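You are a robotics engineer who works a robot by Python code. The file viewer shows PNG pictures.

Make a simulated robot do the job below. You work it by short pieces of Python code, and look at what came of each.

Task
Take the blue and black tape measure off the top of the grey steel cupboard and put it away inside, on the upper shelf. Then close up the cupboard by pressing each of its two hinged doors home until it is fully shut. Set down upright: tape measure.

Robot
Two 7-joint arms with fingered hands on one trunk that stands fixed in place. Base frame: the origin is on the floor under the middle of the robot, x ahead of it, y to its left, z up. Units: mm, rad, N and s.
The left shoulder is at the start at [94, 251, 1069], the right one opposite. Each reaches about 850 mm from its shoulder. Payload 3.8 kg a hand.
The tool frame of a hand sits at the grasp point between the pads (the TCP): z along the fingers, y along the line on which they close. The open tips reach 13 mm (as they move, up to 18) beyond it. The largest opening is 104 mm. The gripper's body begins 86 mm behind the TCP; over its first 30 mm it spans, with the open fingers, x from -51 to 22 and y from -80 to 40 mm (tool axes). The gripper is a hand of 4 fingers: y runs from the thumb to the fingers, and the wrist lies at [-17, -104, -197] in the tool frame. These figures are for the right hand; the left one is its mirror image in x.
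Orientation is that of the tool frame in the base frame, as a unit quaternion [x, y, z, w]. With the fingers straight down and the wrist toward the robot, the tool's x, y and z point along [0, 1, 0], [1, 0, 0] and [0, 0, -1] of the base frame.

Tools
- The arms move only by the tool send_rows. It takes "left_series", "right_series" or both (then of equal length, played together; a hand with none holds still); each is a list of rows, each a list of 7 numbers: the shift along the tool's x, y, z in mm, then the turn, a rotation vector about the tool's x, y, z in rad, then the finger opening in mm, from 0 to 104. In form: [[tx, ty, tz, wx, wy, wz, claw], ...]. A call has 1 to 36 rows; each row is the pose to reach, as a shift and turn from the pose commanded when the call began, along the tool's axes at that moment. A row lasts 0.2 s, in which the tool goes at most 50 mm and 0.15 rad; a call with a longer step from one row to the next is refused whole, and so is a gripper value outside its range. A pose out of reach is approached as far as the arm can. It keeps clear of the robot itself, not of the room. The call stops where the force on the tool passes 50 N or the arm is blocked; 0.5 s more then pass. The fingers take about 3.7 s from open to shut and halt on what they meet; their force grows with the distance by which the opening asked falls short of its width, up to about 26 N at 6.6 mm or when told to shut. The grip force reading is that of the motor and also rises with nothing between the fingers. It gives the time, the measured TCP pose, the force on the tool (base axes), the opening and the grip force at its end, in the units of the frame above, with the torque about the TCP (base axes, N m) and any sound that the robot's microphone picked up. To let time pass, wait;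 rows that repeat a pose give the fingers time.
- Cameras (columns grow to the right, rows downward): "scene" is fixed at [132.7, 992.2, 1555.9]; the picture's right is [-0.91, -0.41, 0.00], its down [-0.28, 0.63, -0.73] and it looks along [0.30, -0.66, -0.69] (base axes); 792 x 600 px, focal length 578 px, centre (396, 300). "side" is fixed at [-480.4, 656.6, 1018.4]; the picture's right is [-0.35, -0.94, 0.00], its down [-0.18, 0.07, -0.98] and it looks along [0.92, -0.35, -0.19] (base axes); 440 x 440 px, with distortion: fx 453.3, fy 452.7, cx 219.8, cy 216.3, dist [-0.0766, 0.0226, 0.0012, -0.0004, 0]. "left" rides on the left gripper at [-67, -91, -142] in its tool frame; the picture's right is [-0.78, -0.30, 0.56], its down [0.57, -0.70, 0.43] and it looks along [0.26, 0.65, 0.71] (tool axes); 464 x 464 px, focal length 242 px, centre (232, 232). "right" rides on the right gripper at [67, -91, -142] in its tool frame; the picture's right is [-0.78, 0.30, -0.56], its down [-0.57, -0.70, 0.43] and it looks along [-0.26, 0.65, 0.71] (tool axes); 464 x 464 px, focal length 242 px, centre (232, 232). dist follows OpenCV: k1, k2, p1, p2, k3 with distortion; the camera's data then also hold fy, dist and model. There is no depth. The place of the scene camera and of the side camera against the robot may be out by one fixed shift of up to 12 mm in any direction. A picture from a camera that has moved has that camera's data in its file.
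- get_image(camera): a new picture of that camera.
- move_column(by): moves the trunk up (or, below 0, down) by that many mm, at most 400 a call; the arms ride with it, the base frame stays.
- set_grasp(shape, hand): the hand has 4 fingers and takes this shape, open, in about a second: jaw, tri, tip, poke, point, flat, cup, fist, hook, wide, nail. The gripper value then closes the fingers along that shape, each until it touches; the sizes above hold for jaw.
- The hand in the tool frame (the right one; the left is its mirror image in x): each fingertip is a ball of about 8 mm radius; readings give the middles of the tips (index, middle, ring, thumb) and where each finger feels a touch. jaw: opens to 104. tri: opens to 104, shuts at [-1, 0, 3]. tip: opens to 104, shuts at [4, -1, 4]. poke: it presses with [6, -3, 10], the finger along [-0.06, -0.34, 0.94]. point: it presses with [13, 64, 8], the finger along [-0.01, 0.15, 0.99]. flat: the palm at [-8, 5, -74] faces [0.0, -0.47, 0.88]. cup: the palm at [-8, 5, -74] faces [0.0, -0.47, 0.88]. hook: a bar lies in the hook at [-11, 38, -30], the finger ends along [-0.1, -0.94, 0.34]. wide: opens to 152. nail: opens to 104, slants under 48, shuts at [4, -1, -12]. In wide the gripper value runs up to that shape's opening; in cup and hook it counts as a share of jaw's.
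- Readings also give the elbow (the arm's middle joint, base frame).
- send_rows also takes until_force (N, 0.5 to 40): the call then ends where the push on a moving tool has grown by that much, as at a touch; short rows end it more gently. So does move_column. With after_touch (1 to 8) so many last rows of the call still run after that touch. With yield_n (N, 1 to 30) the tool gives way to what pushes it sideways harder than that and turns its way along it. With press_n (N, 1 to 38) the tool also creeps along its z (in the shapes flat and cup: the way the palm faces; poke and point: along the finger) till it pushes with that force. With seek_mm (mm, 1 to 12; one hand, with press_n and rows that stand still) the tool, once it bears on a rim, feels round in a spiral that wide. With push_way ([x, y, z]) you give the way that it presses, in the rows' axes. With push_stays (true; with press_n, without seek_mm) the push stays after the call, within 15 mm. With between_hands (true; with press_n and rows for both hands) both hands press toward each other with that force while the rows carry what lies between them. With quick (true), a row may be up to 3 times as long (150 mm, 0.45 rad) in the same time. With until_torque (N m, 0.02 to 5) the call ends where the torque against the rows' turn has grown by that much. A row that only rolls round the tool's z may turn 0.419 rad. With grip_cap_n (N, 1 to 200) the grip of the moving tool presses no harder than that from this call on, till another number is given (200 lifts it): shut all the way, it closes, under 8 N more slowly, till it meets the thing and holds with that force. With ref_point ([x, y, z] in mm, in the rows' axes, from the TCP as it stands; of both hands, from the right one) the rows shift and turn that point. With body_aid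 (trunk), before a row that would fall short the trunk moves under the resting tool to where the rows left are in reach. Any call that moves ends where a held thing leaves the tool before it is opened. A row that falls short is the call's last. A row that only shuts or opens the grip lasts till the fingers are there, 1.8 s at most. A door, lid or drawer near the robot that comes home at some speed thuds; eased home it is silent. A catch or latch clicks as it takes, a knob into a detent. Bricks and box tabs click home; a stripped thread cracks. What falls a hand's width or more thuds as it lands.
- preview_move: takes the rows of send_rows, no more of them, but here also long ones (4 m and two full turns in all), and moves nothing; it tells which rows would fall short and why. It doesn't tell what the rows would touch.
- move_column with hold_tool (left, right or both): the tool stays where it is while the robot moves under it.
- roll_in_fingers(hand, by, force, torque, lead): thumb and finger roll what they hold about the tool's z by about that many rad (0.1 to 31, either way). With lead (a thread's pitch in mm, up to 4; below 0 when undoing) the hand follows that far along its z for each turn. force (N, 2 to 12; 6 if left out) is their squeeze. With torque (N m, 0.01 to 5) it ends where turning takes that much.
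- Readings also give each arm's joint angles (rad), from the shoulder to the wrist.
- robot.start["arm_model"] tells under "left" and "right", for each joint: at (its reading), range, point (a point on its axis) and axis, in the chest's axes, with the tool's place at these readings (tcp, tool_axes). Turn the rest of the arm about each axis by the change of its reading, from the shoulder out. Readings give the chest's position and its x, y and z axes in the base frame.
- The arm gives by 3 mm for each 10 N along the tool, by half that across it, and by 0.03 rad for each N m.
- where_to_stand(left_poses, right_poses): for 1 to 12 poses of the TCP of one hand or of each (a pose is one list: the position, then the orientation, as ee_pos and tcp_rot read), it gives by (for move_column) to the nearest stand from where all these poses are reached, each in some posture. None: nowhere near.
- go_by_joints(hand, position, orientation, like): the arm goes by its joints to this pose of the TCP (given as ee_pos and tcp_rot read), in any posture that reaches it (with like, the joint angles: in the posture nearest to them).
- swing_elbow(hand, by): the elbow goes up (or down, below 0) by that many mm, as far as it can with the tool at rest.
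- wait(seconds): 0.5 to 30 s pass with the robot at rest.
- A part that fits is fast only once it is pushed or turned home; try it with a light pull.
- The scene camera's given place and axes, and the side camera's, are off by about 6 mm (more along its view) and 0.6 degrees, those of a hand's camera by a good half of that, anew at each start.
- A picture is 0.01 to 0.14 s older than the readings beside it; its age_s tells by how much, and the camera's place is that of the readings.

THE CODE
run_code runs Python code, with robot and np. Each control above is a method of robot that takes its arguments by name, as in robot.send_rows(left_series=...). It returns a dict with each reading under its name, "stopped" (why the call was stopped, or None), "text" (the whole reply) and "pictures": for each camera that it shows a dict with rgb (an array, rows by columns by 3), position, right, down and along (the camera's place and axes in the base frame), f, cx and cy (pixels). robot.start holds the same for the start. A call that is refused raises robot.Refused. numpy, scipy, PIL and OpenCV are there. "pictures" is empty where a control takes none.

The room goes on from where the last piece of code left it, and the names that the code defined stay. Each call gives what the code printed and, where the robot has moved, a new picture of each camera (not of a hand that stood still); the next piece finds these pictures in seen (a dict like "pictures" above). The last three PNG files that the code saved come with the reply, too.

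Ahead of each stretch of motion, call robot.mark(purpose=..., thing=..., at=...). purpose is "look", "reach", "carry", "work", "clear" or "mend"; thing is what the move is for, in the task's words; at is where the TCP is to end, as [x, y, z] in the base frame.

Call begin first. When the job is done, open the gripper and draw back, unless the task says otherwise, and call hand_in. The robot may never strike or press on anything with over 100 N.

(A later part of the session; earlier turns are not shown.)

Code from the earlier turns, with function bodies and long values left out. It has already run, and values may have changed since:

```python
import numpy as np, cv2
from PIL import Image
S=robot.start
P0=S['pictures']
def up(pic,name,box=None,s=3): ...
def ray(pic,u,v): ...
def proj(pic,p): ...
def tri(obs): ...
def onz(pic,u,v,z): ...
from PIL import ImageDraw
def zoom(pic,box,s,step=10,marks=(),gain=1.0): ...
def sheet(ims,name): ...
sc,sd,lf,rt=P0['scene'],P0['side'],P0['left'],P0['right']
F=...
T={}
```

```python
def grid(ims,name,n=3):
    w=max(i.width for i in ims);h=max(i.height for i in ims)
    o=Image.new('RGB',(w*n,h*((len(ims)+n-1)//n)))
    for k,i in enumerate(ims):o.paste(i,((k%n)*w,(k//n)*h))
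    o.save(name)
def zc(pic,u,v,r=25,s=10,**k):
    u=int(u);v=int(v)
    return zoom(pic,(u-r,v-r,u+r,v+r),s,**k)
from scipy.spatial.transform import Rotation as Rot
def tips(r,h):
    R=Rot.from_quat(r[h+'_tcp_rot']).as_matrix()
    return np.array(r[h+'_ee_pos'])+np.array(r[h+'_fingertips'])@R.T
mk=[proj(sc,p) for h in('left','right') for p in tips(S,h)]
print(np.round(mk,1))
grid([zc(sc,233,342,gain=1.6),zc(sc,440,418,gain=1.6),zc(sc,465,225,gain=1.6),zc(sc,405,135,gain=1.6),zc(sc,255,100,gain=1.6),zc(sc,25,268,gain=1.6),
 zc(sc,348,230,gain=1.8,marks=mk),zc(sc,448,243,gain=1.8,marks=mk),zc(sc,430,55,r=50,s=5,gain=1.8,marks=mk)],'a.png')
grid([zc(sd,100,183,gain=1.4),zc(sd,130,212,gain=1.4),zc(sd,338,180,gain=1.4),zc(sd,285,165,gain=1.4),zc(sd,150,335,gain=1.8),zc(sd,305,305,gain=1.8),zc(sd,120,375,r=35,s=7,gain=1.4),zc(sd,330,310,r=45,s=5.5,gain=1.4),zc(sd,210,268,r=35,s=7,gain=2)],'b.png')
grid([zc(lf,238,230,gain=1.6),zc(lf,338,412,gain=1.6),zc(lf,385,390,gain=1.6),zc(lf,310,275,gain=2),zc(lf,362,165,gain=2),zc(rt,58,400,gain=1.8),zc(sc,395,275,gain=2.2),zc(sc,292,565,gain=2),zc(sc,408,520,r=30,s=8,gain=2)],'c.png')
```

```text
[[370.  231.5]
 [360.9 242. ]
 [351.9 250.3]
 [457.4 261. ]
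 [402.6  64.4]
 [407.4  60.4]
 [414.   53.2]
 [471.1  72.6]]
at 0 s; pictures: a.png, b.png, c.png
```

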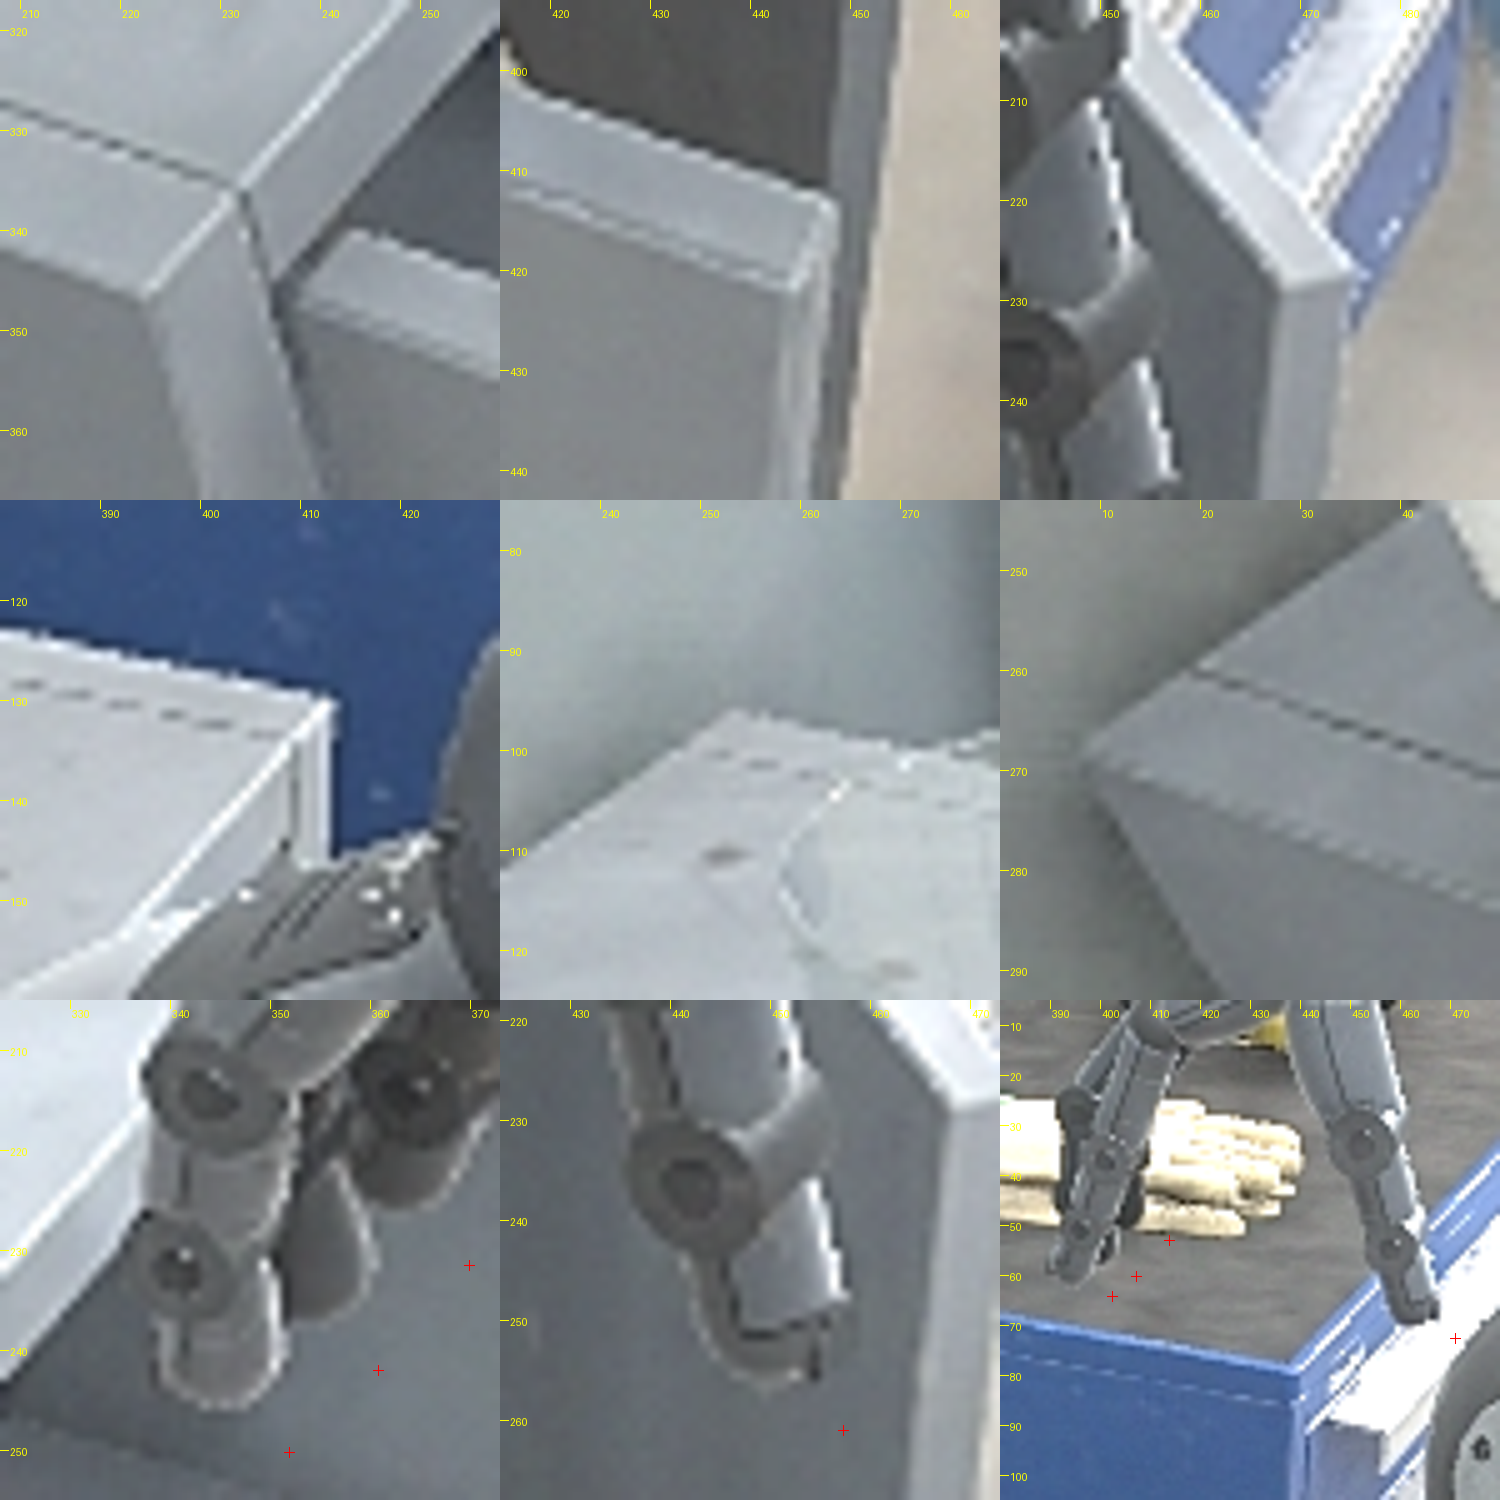

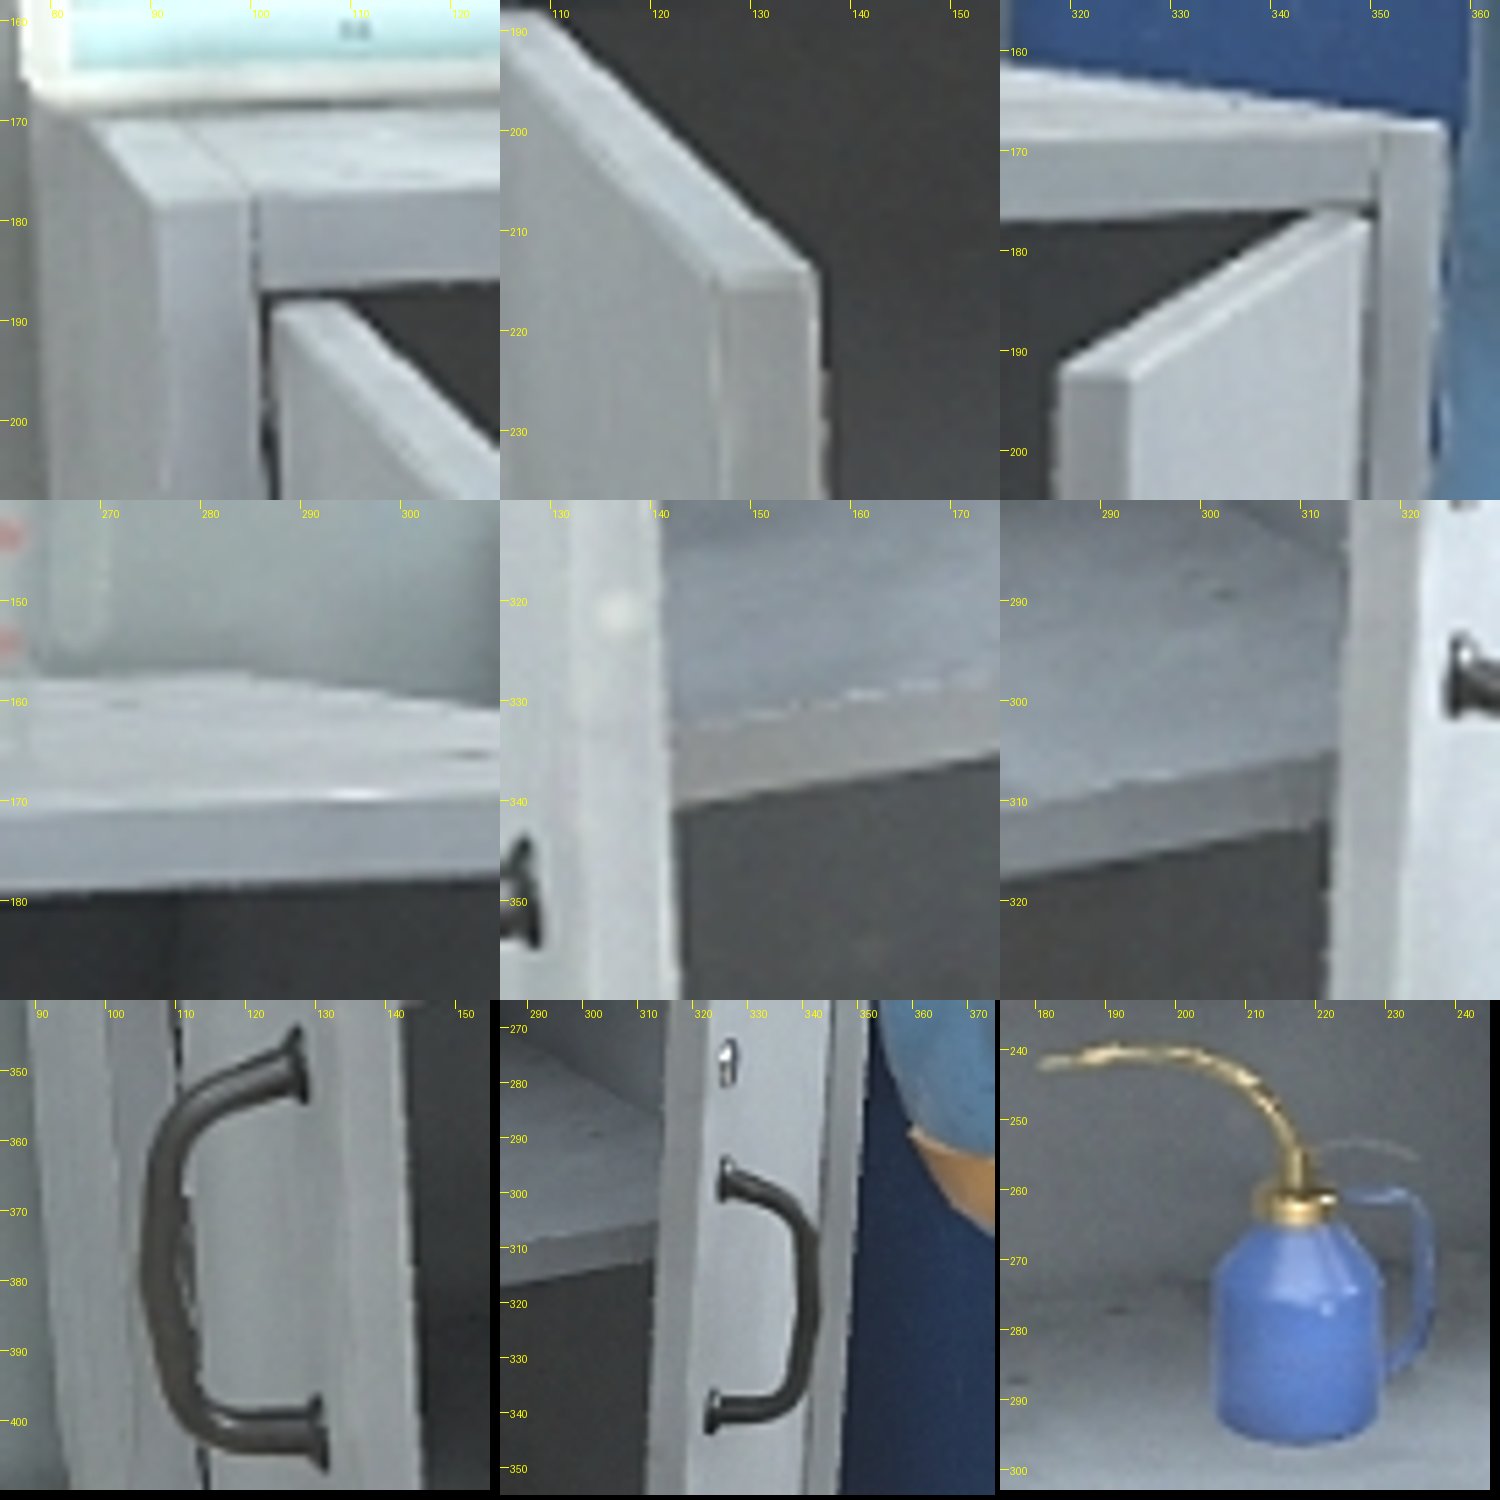

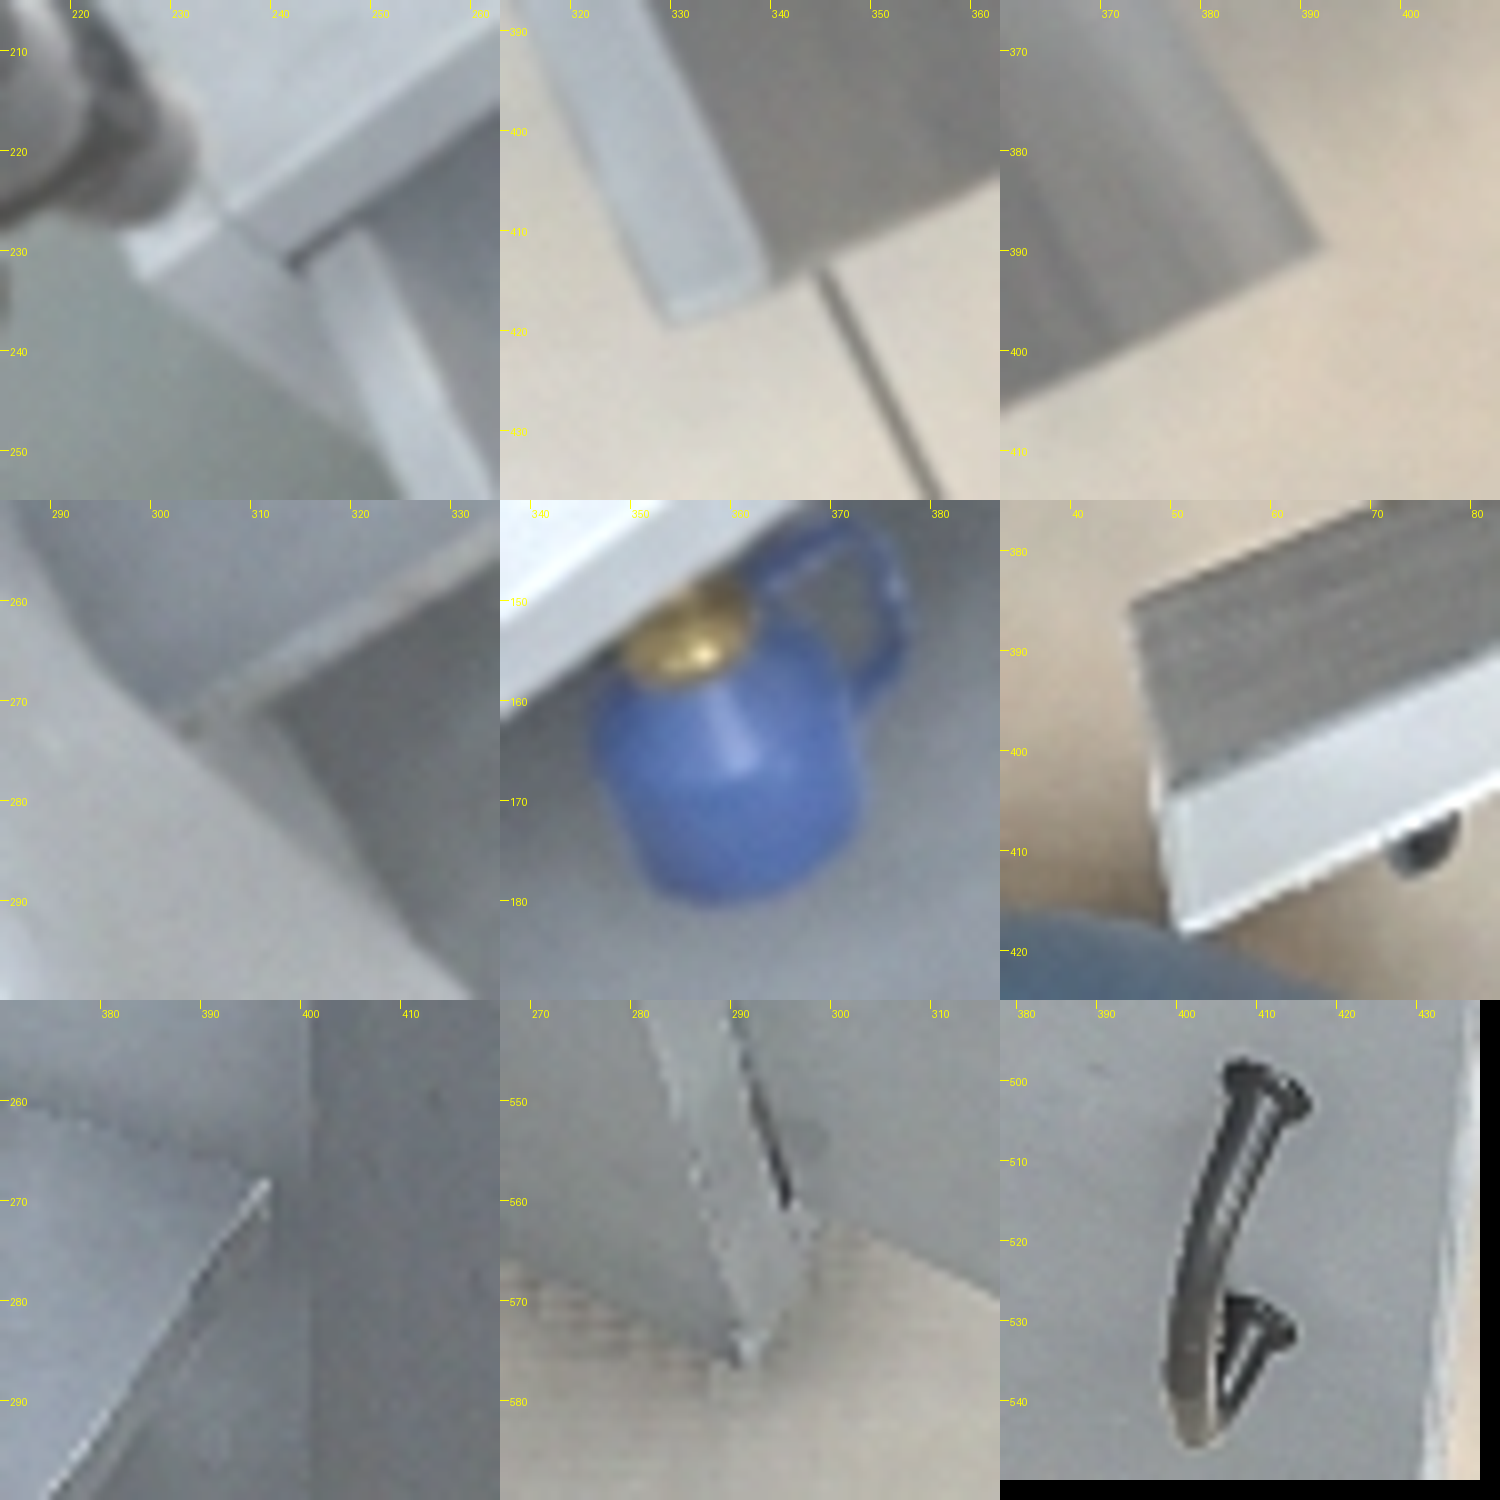

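```python
mkl=[proj(lf,p) for p in tips(S,'left')];mkr=[proj(rt,p) for p in tips(S,'right')]
mks=[proj(sd,p) for h in('left','right') for p in tips(S,h)]+[proj(sd,S['left_elbow']),proj(sd,[94,251,1069])]
print(np.round(mkl,1),np.round(mkr,1),np.round(mks,1),proj(sc,S['left_elbow']))
grid([zc(lf,210,228,r=35,s=7,gain=1.8,marks=mkl),zc(lf,265,378,gain=1.8,marks=mkl),zc(rt,250,228,r=35,s=7,gain=1.8,marks=mkr),zc(rt,195,375,gain=1.8,marks=mkr),zc(sd,115,80,r=50,s=5,gain=1.5,marks=mks),zc(sd,320,50,gain=1.5,marks=mks),zc(sc,575,385,r=62,s=4,gain=1.8,marks=[proj(sc,S['left_elbow'])]),zc(sd,152,50,gain=1.5,marks=mks),zc(sd,360,85,r=50,s=5,gain=1.5,marks=mks)],'a.png')
```

```text
[[223.7 219.4]
 [204.9 233.5]
 [183.8 245.7]
 [261.7 365.5]] [[238.5 219.1]
 [257.4 233.8]
 [279.5 248.2]
 [199.4 370.5]] [[142.9  70.3]
 [130.8  70.3]
 [118.4  67.7]
 [149.8  60.1]
 [293.4  66.1]
 [301.4  67.3]
 [310.2  65.8]
 [325.3  59.7]
 [115.6  89.2]
 [340.6  93.6]] [585.6216921 397.3989698]
at 0 s; pictures: a.png
```

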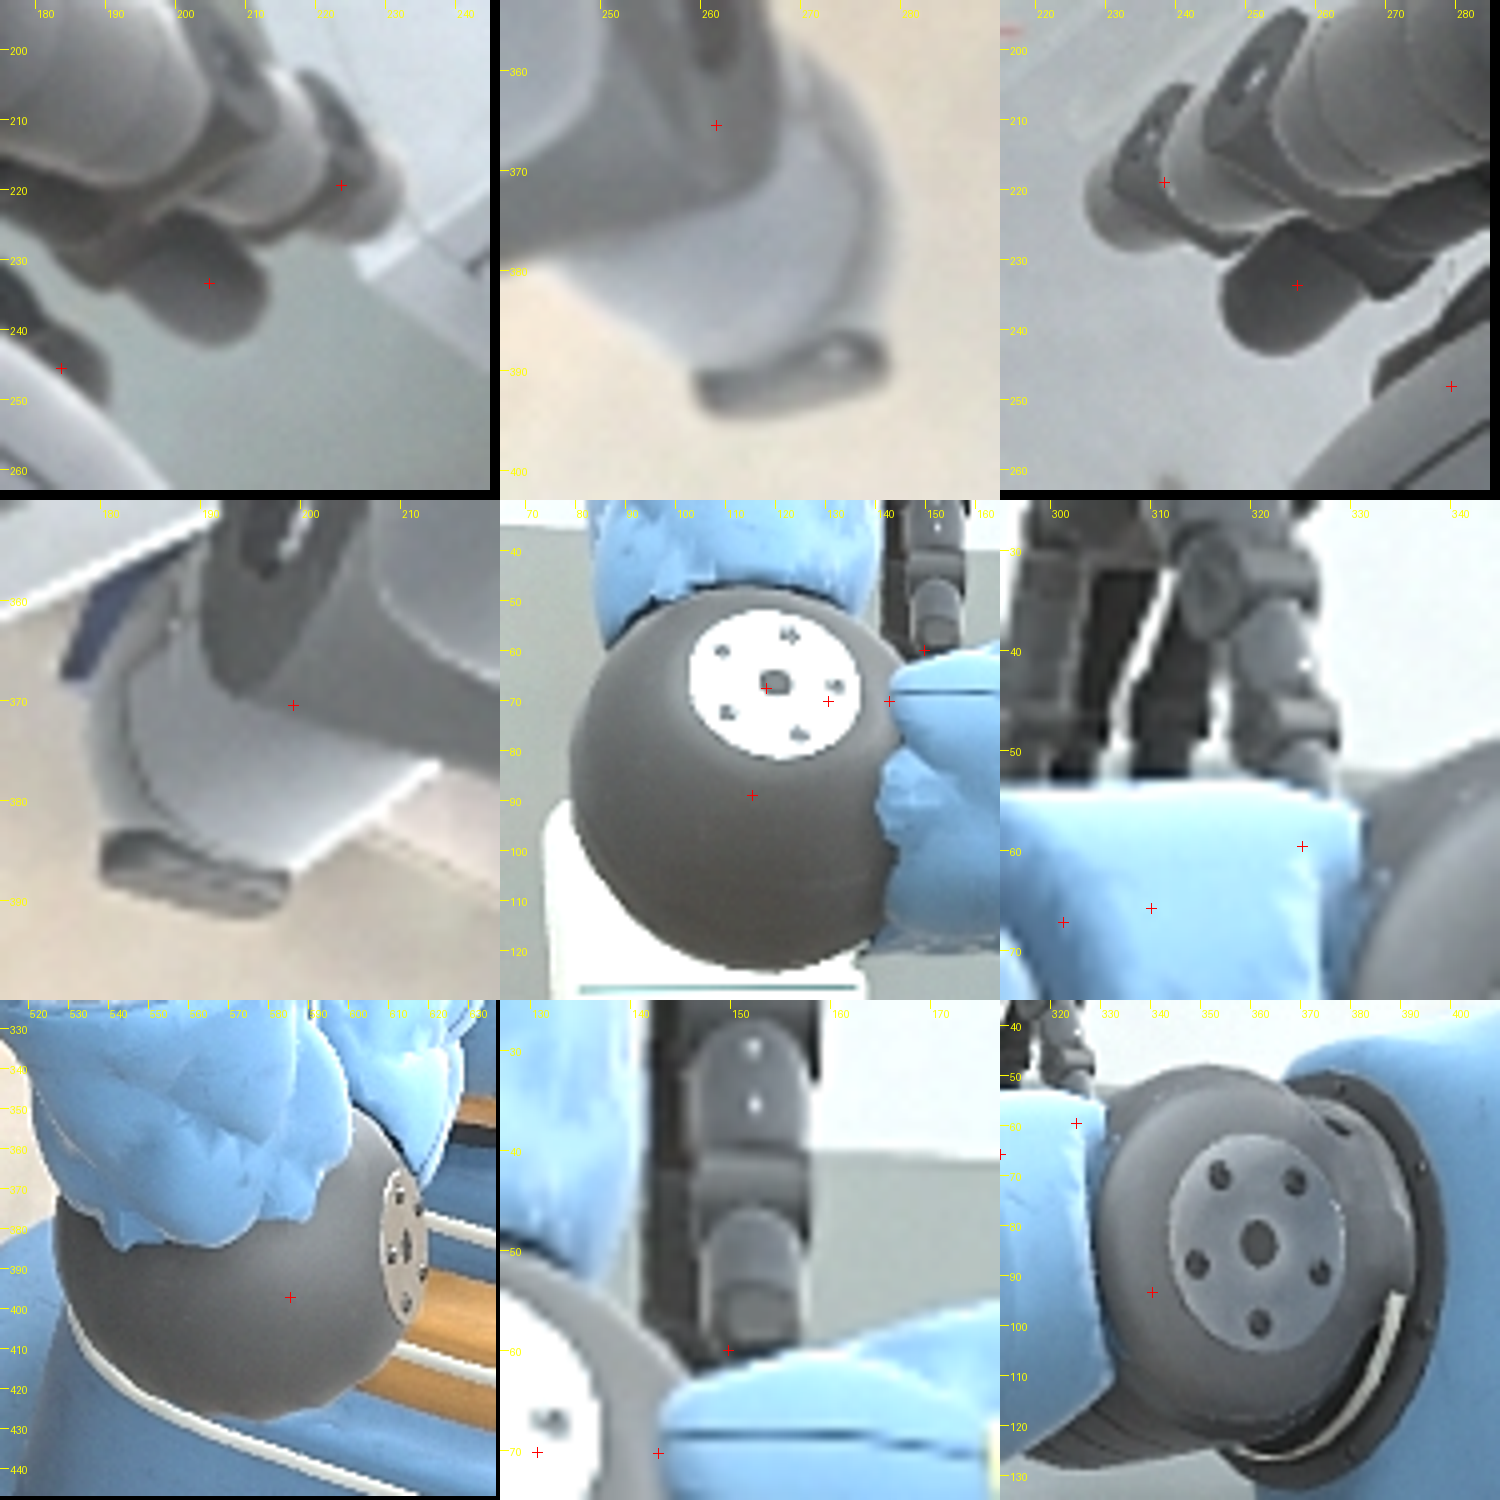

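```python
from scipy.optimize import least_squares
cams={'sc':sc,'sd':sd,'lf':lf,'rt':rt}
tl,tr=tips(S,'left'),tips(S,'right')
known=[('sc',tl[2],345,239.7,1),('sc',tl[1],354.5,231.5,1),('sc',tl[0],363.5,220,1),('sc',tl[3],449.5,250,1.5),('sc',tr[0],394.5,57.5,1),('sc',tr[3],463,65.5,1.5),('sc',S['left_elbow'],573,381,4),
('sd',tl[3],152.5,56.5,1.5),('sd',S['left_elbow'],117,85.5,2),('sd',tr[3],324.5,55,2.5),
('lf',tl[0],224.5,220.8,1.5),('lf',tl[1],205,234,1),('lf',tl[3],265,371,4),
('rt',tr[0],235.5,220.5,1.5),('rt',tr[1],254.5,235,1),('rt',tr[3],193.5,372,4)]
O={
'clipTL':[('sc',237.7,225.2),('sd',163,147.5),('lf',271.5,130),('rt',51.3,105.5)],
'clipTR':[('sc',248.7,221),('sd',171.6,147.5),('lf',281.5,125.5),('rt',58,115.5)],
'clipBL':[('sc',242.4,246.1),('sd',163,164.8),('lf',280.3,145.7),('rt',50.5,126)],
'clipBR':[('sc',253.1,241.5),('sd',171.8,164.8),('lf',290,141.2),('rt',56.8,135.5)],
'button':[('sc',225.5,221.5),('sd',160.3,146),('lf',266.3,125),('rt',61,98.7)],
'topFL':[('sc',222.5,346.8),('sd',90.5,178.7),('lf',227,233)],
'topFL2':[('sc',232.3,336),('sd',100.3,177.7),('lf',235.3,227)],
'openTL':[('sc',235.8,346.3),('sd',101,187),('lf',241.7,231.3)],
'topFR':[('sc',413.5,130),('sd',357.7,167.3)],
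'topBR':[('sc',253,96),('sd',283,157)],
'LTipOut':[('sc',444.5,422.3),('sd',127,215.5),('lf',330,419.7)],
'LTipIn':[('sc',448.7,413),('sd',136.7,214.3),('lf',340,416)],
'LHingeIn':[('sc',243,339.5),('sd',109,187.7),('lf',249,227.5)],
'RTipIn':[('sc',468,229),('sd',319,192),('rt',49.3,405)],
'RTipOut':[('sc',475.7,227.7),('sd',326,192.7),('rt',51.3,418.8)],
'Lh1':[('sc',411.3,501),('sd',128,349.3)],
'Lh2':[('sc',410.3,530),('sd',131,401.8)],
'cap':[('sc',67,127),('lf',142.5,64)],
}
names=list(O);cn=list(cams)
def adj(pic,x):
    R=Rot.from_rotvec(x[3:6]).as_matrix();q=dict(pic)
    q['position']=np.array(pic['position'])+x[:3]
    for a in('right','down','along'):q[a]=R@np.array(pic[a])
    return q
X0=np.concatenate([np.zeros(24)]+[tri([(cams[c],u,v) for c,u,v in O[n]])[0] for n in names])
def res(X):
    C={c:adj(cams[c],X[6*i:6*i+6]) for i,c in enumerate(cn)};r=[]
    for i,c in enumerate(cn):
        s=(7,0.009) if i<2 else (2.5,0.005)
        r+=list(X[6*i:6*i+3]/s[0])+list(X[6*i+3:6*i+6]/s[1])
    Pn={n:X[24+3*j:27+3*j] for j,n in enumerate(names)}
    for n in names:
        for c,u,v in O[n]: r+=list((proj(C[c],Pn[n])-[u,v])/(0.6 if n not in('cap','topBR') else 2))
    for c,p,u,v,s in known: r+=list((proj(C[c],p)-[u,v])/s)
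    r+=[Pn['topFL'][2]-Pn['topFR'][2],Pn['topFL'][2]-Pn['topBR'][2],Pn['LTipOut'][2]-Pn['RTipOut'][2],Pn['LTipIn'][2]-Pn['LHingeIn'][2]]
    r+=list((proj(C['sc'],[*Pn['topFL'][:2],0])-[291.5,577])/1.5)
    return np.array(r)
sol=least_squares(res,X0,x_scale=np.concatenate([np.tile([1,1,1,.001,.001,.001],4),np.ones(3*len(names))]))
X=sol.x;print(sol.cost,len(sol.fun)-len(X))
C={c:adj(cams[c],X[6*i:6*i+6]) for i,c in enumerate(cn)}
CX={c:X[6*i:6*i+6] for i,c in enumerate(cn)}
for c in cn:print(c,CX[c][:3].round(1),np.degrees(CX[c][3:]).round(2))
Pn={n:X[24+3*j:27+3*j] for j,n in enumerate(names)}
for n in names:print(n,Pn[n].round(1),[np.round(proj(C[c],Pn[n])-[u,v],1).tolist() for c,u,v in O[n]])
for c,p,u,v,s in known:print(c,(proj(C[c],p)-[u,v]).round(1))
print(sol.fun[-6:])
```

```text
15.300577895555387 92
sc [-7.3 12.3 -0.3] [ 0.16  0.43 -0.51]
sd [-4.3  6.5 -1.9] [ 0.23  0.24 -0.11]
lf [ 3.7  0.7 -2.8] [ 0.02 -0.11  0.24]
rt [ 1.3 -1.2  1.7] [-0.06 -0.07 -0.02]
clipTL [697.7 375.8 959.3] [[-0.1, -0.0], [0.2, 0.0], [0.1, 0.2], [0.0, -0.2]]
clipTR [687.8 356.8 959.5] [[0.0, -0.4], [-0.4, -0.0], [-0.2, 0.3], [0.0, 0.3]]
clipBL [697.6 376.5 913.7] [[-0.3, 0.2], [0.4, -0.0], [0.3, -0.2], [-0.2, -0.1]]
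clipBR [687.8 356.9 914.2] [[-0.0, -0.2], [-0.3, -0.2], [0.0, 0.3], [0.1, 0.2]]
button [720.7 377.5 961.6] [[0.1, -0.1], [0.2, 0.3], [-0.2, 0.2], [0.1, -0.2]]
topFL [598.4 576.  896.8] [[0.1, 0.0], [-0.4, -0.2], [0.2, -0.3]]
topFL2 [596.8 552.7 898.1] [[0.0, 0.2], [0.0, -0.2], [0.1, -0.2]]
openTL [595.9 552.1 875.1] [[0.0, -0.2], [0.1, 0.3], [-0.3, 0.2]]
topFR [ 598.3 -175.9  897. ] [[-0.1, 0.2], [0.2, 0.1]]
topBR [1049.5 -174.6  896.8] [[-0.0, -0.0], [0.0, 0.2]]
LTipOut [248.  548.8 871.5] [[0.2, -0.1], [-0.0, 0.2], [-0.1, -0.1]]
LTipIn [247.7 533.4 873.2] [[0.1, 0.3], [-0.4, -0.2], [0.4, -0.3]]
LHingeIn [595.2 533.9 872.9] [[0.2, -0.2], [0.1, 0.1], [-0.5, -0.0]]
RTipIn [362.4 108.7 871.9] [[0.2, 0.2], [-0.1, -0.1], [0.1, -0.0]]
RTipOut [351.2  97.2 871.3] [[-0.3, -0.1], [0.2, -0.1], [-0.1, 0.0]]
Lh1 [291.  551.5 612.1] [[-0.0, 0.1], [0.1, -0.1]]
Lh2 [289.8 552.  502.5] [[0.0, -0.1], [-0.1, 0.0]]
cap [ 849.5  501.9 1168. ] [[-0.0, -0.2], [0.1, 0.2]]
sc [ 0.1 -0.3]
sc [-0.6 -0. ]
sc [-0.6  1.2]
sc [-0.5 -0.3]
sc [ 0.6 -0.3]
sc [ 0.  -0.1]
sc [1.5 1.4]
sd [-0.5  0.5]
sd [2.1 0.2]
sd [1.3 1.4]
lf [-0.2 -0.7]
lf [0.1 0.3]
lf [-2.   0.8]
rt [ 0.1 -0.3]
rt [ 0.1 -0.1]
rt [1.6 0.2]
[-0.24531712 -0.01305129  0.21948429  0.27378222  0.66513994  0.26985819]
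at 0 s; pictures: none, as the robot has not moved
```

```python
def onp(pic,u,v,ax,val):
    o,d=ray(pic,u,v);return o+d*(val-o[ax])/d[ax]
ZT=897.5
print('shelf right corner',onp(C['sc'],397,268,1,-153))
print('shelf left corner',onp(C['lf'],301.5,271.5,1,553))
for x in (610,620,630):print(x,onp(C['sd'],143,333,0,x),onp(C['sd'],313,305,0,x))
for n,c,u,v in[('tape near-left','sc',231.5,256),('tape near-right','sc',264,241.5),('tape far-left','sc',222,248),('nl','lf',273.5,151.8),('nr','lf',302,140),('nr','rt',66,150.7),('fr','rt',84,148.7),
 ('bottle fl','sc',116,308),('bottle fr','sc',179,258),('bottle fr','rt',70,92),('bottle br','rt',99,80),('jug','sc',296,174),('jug','rt',181,203),('jug','lf',380,54)]:
    print(n,c,onz(C[c],u,v,ZT).round(1))
print('oil neck',tri([(C['sd'],217,261.5),(C['lf'],355.5,153)]))
print('jug spout',tri([(C['sc'],278,129),(C['rt'],178,143),(C['lf'],331,0)]))
print('R handle',[onp(C['sd'],u,v,0,380) for u,v in[(326,298),(323,340),(326.5,276)]])
```

```text
shelf right corner [ 627.48967136 -153.          473.7872472 ]
shelf left corner [670.83277734 553.         392.14414931]
610 [610.         464.84309689 484.83943688] [610.         -49.58528314 486.16726437]
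620 [620.         463.03189302 479.98263315] [620.         -56.09587175 481.32259056]
630 [630.         461.22068916 475.12582943] [630.         -62.60646035 476.47791675]
tape near-left sc [713.2 391.5 897.5]
tape near-right sc [683.7 332.4 897.5]
tape far-left sc [742.4 379.7 897.5]
nl lf [716.2 394.7 897.5]
nr lf [687.  334.3 897.5]
nr rt [684.4 336.5 897.5]
fr rt [711.9 322.1 897.5]
bottle fl sc [805.  577.6 897.5]
bottle fr sc [794.7 434.4 897.5]
bottle fr rt [811.1 425.7 897.5]
bottle br rt [899.4 423.6 897.5]
jug sc [750.4 108.  897.5]
jug rt [744.  117.7 897.5]
jug lf [748.6 110.3 897.5]
oil neck (array([835.48143589, 173.73106072, 583.31242299]), [[0.2, 0.0], [-0.2, 0.0]])
jug spout (array([ 723.55728166,  186.36473882, 1048.90714332]), [[-0.8, -2.8], [0.1, -4.8], [4.9, 5.4]])
R handle [array([380.        ,  64.44442957, 610.01663901]), array([380.        ,  66.55318101, 500.61268472]), array([380.        ,  66.24398707, 665.76107248])]
at 0 s; pictures: none, as the robot has not moved
```

```python
def Rdown(yaw,pitch=0.,roll=0.):
    # tool pointing down, tool y along heading yaw; pitch>0 lifts fingers forward
    B=np.array([[0,1,0],[1,0,0],[0,0,-1.]]).T
    return (Rot.from_euler('z',yaw)*Rot.from_euler('y',-pitch)*Rot.from_euler('x',roll)).as_matrix()@B
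def pose(p,R): return list(map(float,p))+list(map(float,Rot.from_matrix(R).as_quat()))
def rows_from(p0,R0,poses):
    out=[]
    for p,R,g in poses:
        out.append([*map(float,R0.T@(np.array(p)-p0)),*map(float,Rot.from_matrix(R0.T@R).as_rotvec()),float(g)])
    return out
def cur(r,h): return np.array(r[h+'_ee_pos'],float),Rot.from_quat(r[h+'_tcp_rot']).as_matrix()
yaw=np.arctan2(-9.85,19.3);print(np.degrees(yaw))
p0,R0=cur(S,'left')
r=robot.preview_move(left_series=rows_from(p0,R0,[([708,353,1030],Rdown(yaw),80),([708,353,936],Rdown(yaw),80)]))
print({k:v for k,v in r.items() if k!='pictures'})
r=robot.preview_move(left_series=rows_from(p0,R0,[([708,353,936],Rdown(yaw),80),([520,330,980],Rdown(yaw),80),([520,330,600],Rdown(0),80),([700,350,515],Rdown(0),80)]))
print(r['text'])
for x in (660,700,740,780,820,860,900):
    r=robot.where_to_stand(left_poses=[pose([x,350,515],Rdown(0))]);print(x,{k:v for k,v in r.items() if k!='pictures'})
```

```text
-27.0380706016204
{'stopped': None, 'text': 'every row is in reach\nleft fingertips at the last pose, as now bent (base frame): [[754.0, 314.0, 934.0], [765.0, 334.0, 933.0], [776.0, 355.0, 937.0], [653.0, 379.0, 936.0]]', 'every row is in reach': '', 'left fingertips at the last pose, as now bent (base frame)': [[754.0, 314.0, 934.0], [765.0, 334.0, 933.0], [776.0, 355.0, 937.0], [653.0, 379.0, 936.0]]}
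left hand would fall short: row 3, 4 (row 3: joint 1, 2 at its end (1 is at the shoulder); short by 12.0 mm and 0.017 rad; the last pose is in reach with the trunk moved by -100.0 mm; with body_aid the robot looks for a place from which the rows are in reach)
left fingertips at the last pose, as now bent (base frame): [[758.0, 336.0, 513.0], [759.0, 359.0, 512.0], [759.0, 383.0, 516.0], [639.0, 348.0, 515.0]]
660 {'stopped': None, 'text': 'by: -200.0', 'by': -200.0}
700 {'stopped': None, 'text': 'by: -200.0', 'by': -200.0}
740 {'stopped': None, 'text': 'by: -200.0', 'by': -200.0}
780 {'stopped': None, 'text': 'by: -200.0', 'by': -200.0}
820 {'stopped': None, 'text': 'by: -200.0', 'by': -200.0}
860 {'stopped': None, 'text': 'by: None', 'by': None}
900 {'stopped': None, 'text': 'by: None', 'by': None}
at 0 s; pictures: scene, side
```

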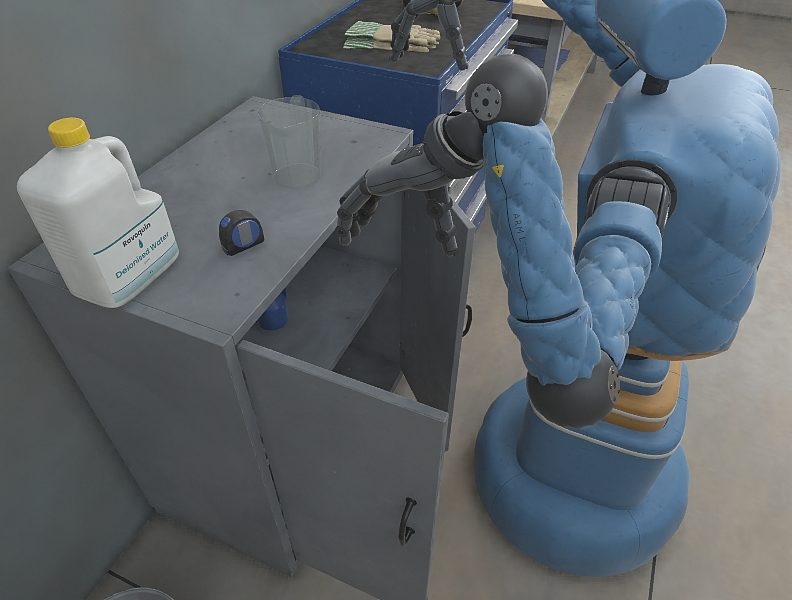

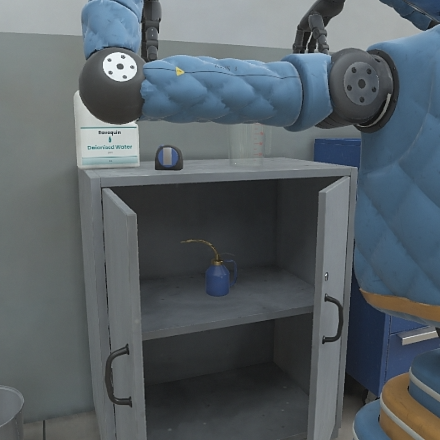

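```python
AM=S['arm_model']
def chest(r): return np.array(r['chest position'],float),np.array(r['chest axes'],float).T
def fk(h,q,ch):
    m=AM[h];R=np.eye(3);t=np.zeros(3);pts=[];ax=[]
    for i in range(7):
        a=np.array(m['axis'][i]);a/=np.linalg.norm(a);p=np.array(m['point'][i])
        pts.append(R@p+t);ax.append(R@a)
        Ri=Rot.from_rotvec(a*(q[i]-m['at'][i])).as_matrix()
        t=t+R@(p-Ri@p);R=R@Ri
    c,Rc=ch
    return c+Rc@(R@np.array(m['tcp'])+t),Rc@R@np.array(m['tool_axes']).T,c+np.array(pts)@Rc.T,np.array(ax)@Rc.T
def ik(h,p,R,ch,q0,elbow=None,w=0.02,wq=0.5):
    lo,hi=np.array(AM[h]['range']).T;q0=np.clip(q0,lo+1e-3,hi-1e-3)
    def f(q):
        P,Q,pts,_=fk(h,q,ch)
        r=[P-p,300*Rot.from_matrix(Q@R.T).as_rotvec(),wq*(q-q0)]
        if elbow is not None:r.append(w*(pts[3]-elbow))
        return np.concatenate(r)
    s=least_squares(f,q0,bounds=(lo,hi))
    return s.x,np.linalg.norm(s.fun[:6]),fk(h,s.x,ch)[2]
ch0=chest(S)
for h in('left','right'):
    P,Q,pts,_=fk(h,S[h+'_joint angles'],ch0);print(P.round(1),S[h+'_ee_pos'],pts[[1,3,5]].round(0))
np.set_printoptions(suppress=True,linewidth=200)
for el in([350,500,1100],[350,450,1000],[350,350,950]):
    q,e,pts=ik('left',np.array([708,353,1030.]),Rdown(yaw),ch0,np.array([1.3,.5,0.8,1,1.5,-1.2,0]),el);print(q.round(2),round(e,2),pts[3].round())
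    q,e,pts=ik('left',np.array([708,353,936.]),Rdown(yaw),ch0,q,el);print(q.round(2),round(e,2),pts[3].round())
# probe how the shoulder moves with the trunk
def wpose(w,R): return pose(np.array(w)-R@np.array([17,-104,-197.]),R)
for z in (700,600,500,400,300):
    print(z,[(x,robot.where_to_stand(left_poses=[wpose([x,251,z],Rdown(0))])['by']) for x in range(350,800,50)])
```

```text
[ 336.9  489.3 1131.6] [340.5, 492.2, 1130.0] [[  95.  251. 1069.]
 [ 105.  574. 1066.]
 [ 232.  506. 1328.]]
[ 470.    67.4 1172.8] [473.2, 70.2, 1171.5] [[  95. -251. 1069.]
 [ 356. -228. 1259.]
 [ 365.   50. 1369.]]
[ 1.86  0.73 -1.13  0.98  1.49 -1.39 -0.24] 0.03 [ 351.  445. 1104.]
[ 1.87  0.84 -1.54  1.12  1.71 -1.07 -0.21] 0.0 [ 331.  470. 1094.]
[ 1.64  0.57 -0.54  0.98  1.04 -1.63 -0.31] 0.05 [ 375.  412. 1059.]
[ 1.45  0.68 -0.65  1.12  1.15 -1.43 -0.27] 0.01 [ 351.  438. 1009.]
[ 1.57  0.35 -0.04  0.98  0.57 -1.81 -0.49] 0.06 [ 398.  360. 1037.]
[ 1.33  0.34  0.02  1.12  0.56 -1.72 -0.51] 0.01 [382. 359. 965.]
700 [(350, 0.0), (400, 0.0), (450, -100.0), (500, -100.0), (550, -100.0), (600, -200.0), (650, -200.0), (700, -200.0), (750, -200.0)]
600 [(350, -100.0), (400, -100.0), (450, -100.0), (500, -200.0), (550, -200.0), (600, -200.0), (650, -200.0), (700, -200.0), (750, None)]
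500 [(350, -200.0), (400, -200.0), (450, -200.0), (500, -200.0), (550, -200.0), (600, -200.0), (650, -200.0), (700, None), (750, None)]
400 [(350, -200.0), (400, -200.0), (450, -200.0), (500, -200.0), (550, -200.0), (600, None), (650, None), (700, None), (750, None)]
300 [(350, -200.0), (400, None), (450, None), (500, None), (550, None), (600, None), (650, None), (700, None), (750, None)]
at 0 s; pictures: scene, side
```

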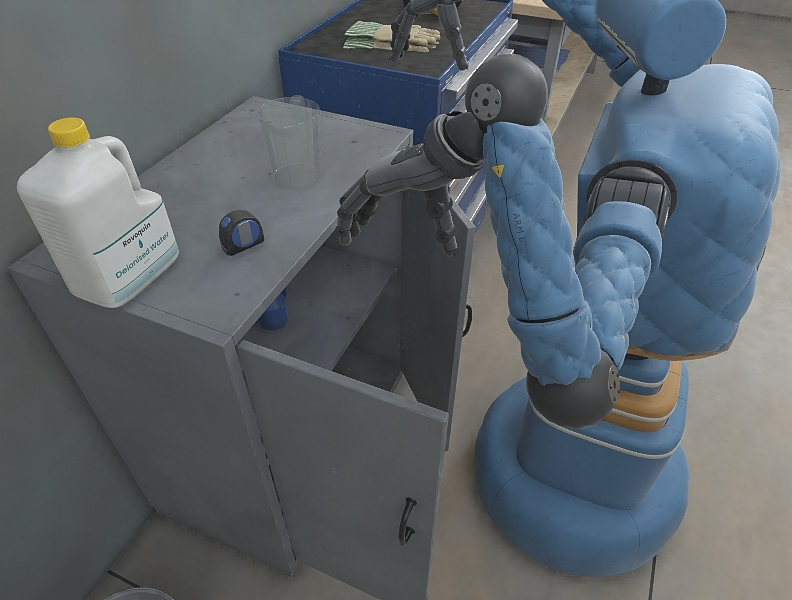

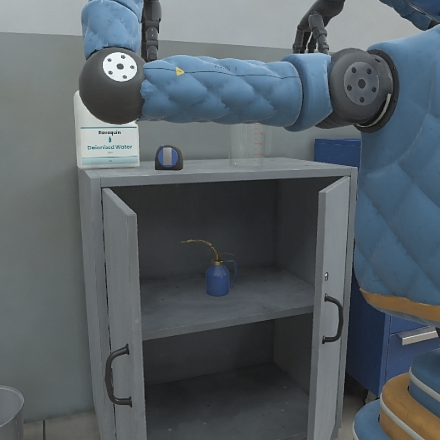

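```python
from scipy.spatial.transform import Slerp
def jac(h,q,ch):
    P,Q,pts,ax=fk(h,q,ch)
    return P,Q,pts,np.vstack([np.cross(ax,P-pts).T,300*ax.T])
def sim(h,q,ch,poses):
    lo,hi=np.array(AM[h]['range']).T;q=np.array(q,float);out=[]
    for p,R,*_ in poses:
        for it in range(60):
            P,Q,pts,J=jac(h,q,ch)
            e=np.concatenate([np.array(p)-P,300*Rot.from_matrix(R@Q.T).as_rotvec()])
            if np.linalg.norm(e)<0.3:break
            e2=e*min(1,8/np.linalg.norm(e))
            q=np.clip(q+J.T@np.linalg.solve(J@J.T+100*np.eye(6),e2),lo,hi)
        out.append((q.copy(),pts[3].copy(),pts[5].copy(),np.linalg.norm(e)))
    return out
def line(pa,Ra,pb,Rb,n):
    s=Slerp([0,1],Rot.from_matrix([Ra,Rb]))
    return [(np.array(pa)+(np.array(pb)-pa)*t,s(t).as_matrix()) for t in np.linspace(0,1,n+1)[1:]]
qs=np.array(S['left_joint angles'])
Rg=Rdown(yaw)
path=line(p0,R0,[708,353,936],Rg,10)+line(np.array([708,353,936]),Rg,[520,330,980],Rg,5)+line(np.array([520,330,980]),Rg,[520,330,600],Rdown(0),6)
for (p,_),o in zip(path,sim('left',qs,ch0,path)):print(p.round(),o[0].round(2),o[1].round(),round(o[3],1))
qpre,e,pts=ik('left',np.array([700,357,1020.]),Rg,ch0,np.array([1.6,.45,-0.3,1,0.8,-1.7,-0.4]),[350,410,960]);print(qpre.round(2),pts[3].round())
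for t in np.linspace(0,1,11):
    P,Q,pts,_=fk('left',qs+(qpre-qs)*t,ch0);print(P.round(),Q[:,2].round(2),Q[:,1].round(2),pts[3].round(),pts[5].round())
print('oil handle',tri([(C['sd'],235.5,263),(C['lf'],372.5,143)]))
```

```text
[ 377.  478. 1111.] [ 0.03  1.5   1.13  1.99  1.68 -1.86  0.34] [ 108.  574. 1070.] 0.0
[ 414.  464. 1091.] [-0.04  1.54  1.04  1.98  1.67 -1.7   0.32] [ 113.  574. 1080.] 0.1
[ 451.  450. 1072.] [-0.12  1.6   0.97  1.95  1.67 -1.54  0.29] [ 122.  572. 1097.] 0.1
[ 488.  437. 1052.] [-0.2   1.69  0.9   1.9   1.69 -1.37  0.26] [ 136.  568. 1119.] 0.1
[ 524.  423. 1033.] [-0.31  1.8   0.86  1.83  1.73 -1.21  0.21] [ 157.  560. 1142.] 0.1
[ 561.  409. 1014.] [-0.43  1.91  0.85  1.74  1.78 -1.07  0.15] [ 186.  547. 1161.] 0.1
[598. 395. 994.] [-0.56  2.02  0.86  1.63  1.85 -0.96  0.07] [ 219.  531. 1172.] 0.1
[634. 381. 975.] [-0.69  2.13  0.89  1.49  1.94 -0.88 -0.03] [ 254.  512. 1175.] 0.1
[671. 367. 955.] [-0.83  2.24  0.95  1.33  2.03 -0.84 -0.16] [ 291.  488. 1168.] 0.1
[708. 353. 936.] [-0.97  2.36  1.02  1.12  2.12 -0.84 -0.31] [ 327.  460. 1152.] 0.2
[670. 348. 945.] [-0.85  2.26  0.95  1.35  2.04 -0.82 -0.18] [ 296.  485. 1165.] 0.1
[633. 344. 954.] [-0.74  2.16  0.9   1.55  1.95 -0.82 -0.06] [ 266.  505. 1172.] 0.1
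[595. 339. 962.] [-0.63  2.07  0.86  1.71  1.86 -0.85  0.05] [ 237.  522. 1173.] 0.1
[558. 335. 971.] [-0.53  1.98  0.84  1.87  1.79 -0.9   0.14] [ 208.  538. 1167.] 0.1
[520. 330. 980.] [-0.43  1.88  0.83  2.01  1.74 -0.98  0.22] [ 182.  551. 1154.] 0.1
[520. 330. 917.] [-0.52  1.86  0.74  2.09  1.52 -0.86  0.4 ] [ 184.  554. 1138.] 0.1
[520. 330. 853.] [-0.65  1.87  0.68  2.12  1.26 -0.74  0.65] [ 195.  553. 1127.] 0.1
[520. 330. 790.] [-0.85  1.92  0.67  2.11  0.94 -0.66  0.95] [ 216.  547. 1113.] 0.1
[520. 330. 727.] [-1.1   1.98  0.73  2.05  0.63 -0.64  1.27] [ 241.  539. 1087.] 0.1
[520. 330. 663.] [-1.15  2.12  0.65  1.95  0.32 -0.62  1.69] [ 278.  517. 1086.] 48.6
[520. 330. 600.] [-1.15  2.23  0.6   1.87  0.12 -0.67  2.01] [ 305.  496. 1091.] 142.8
[ 1.54  0.49 -0.27  1.05  0.83 -1.74 -0.37] [ 382.  395. 1030.]
[ 337.  489. 1132.] [ 0.  0. -1.] [1. 0. 0.] [ 105.  574. 1066.] [ 232.  506. 1328.]
[ 355.  523. 1113.] [ 0.04 -0.1  -0.99] [1.   0.04 0.04] [ 110.  572. 1034.] [ 241.  555. 1303.]
[ 378.  548. 1088.] [ 0.08 -0.2  -0.98] [1.   0.07 0.06] [ 125.  566. 1004.] [ 259.  597. 1270.]
[ 410.  562. 1058.] [ 0.09 -0.28 -0.96] [1.   0.07 0.07] [148. 557. 978.] [ 288.  626. 1233.]
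[ 449.  563. 1028.] [ 0.09 -0.34 -0.94] [1.   0.04 0.08] [178. 543. 959.] [ 328.  640. 1199.]
[ 493.  550. 1003.] [ 0.07 -0.37 -0.93] [ 1.   -0.01  0.08] [213. 526. 948.] [ 377.  639. 1171.]
[541. 524. 985.] [ 0.04 -0.37 -0.93] [ 0.99 -0.08  0.07] [251. 506. 946.] [ 432.  621. 1154.]
[588. 488. 977.] [ 0.   -0.34 -0.94] [ 0.98 -0.17  0.07] [289. 482. 953.] [ 488.  588. 1150.]
[632. 445. 981.] [-0.02 -0.26 -0.96] [ 0.96 -0.27  0.05] [325. 455. 971.] [ 540.  541. 1160.]
[669. 400. 995.] [-0.02 -0.15 -0.99] [ 0.93 -0.37  0.03] [357. 426. 997.] [ 583.  484. 1183.]
[ 700.  357. 1020.] [ 0. -0. -1.] [ 0.89 -0.45  0.  ] [ 382.  395. 1030.] [ 615.  419. 1217.]
oil handle (array([838.41577467, 110.42490632, 569.95782841]), [[-0.6, 0.1], [0.7, -0.4]])
at 0 s; pictures: none, as the robot has not moved
```

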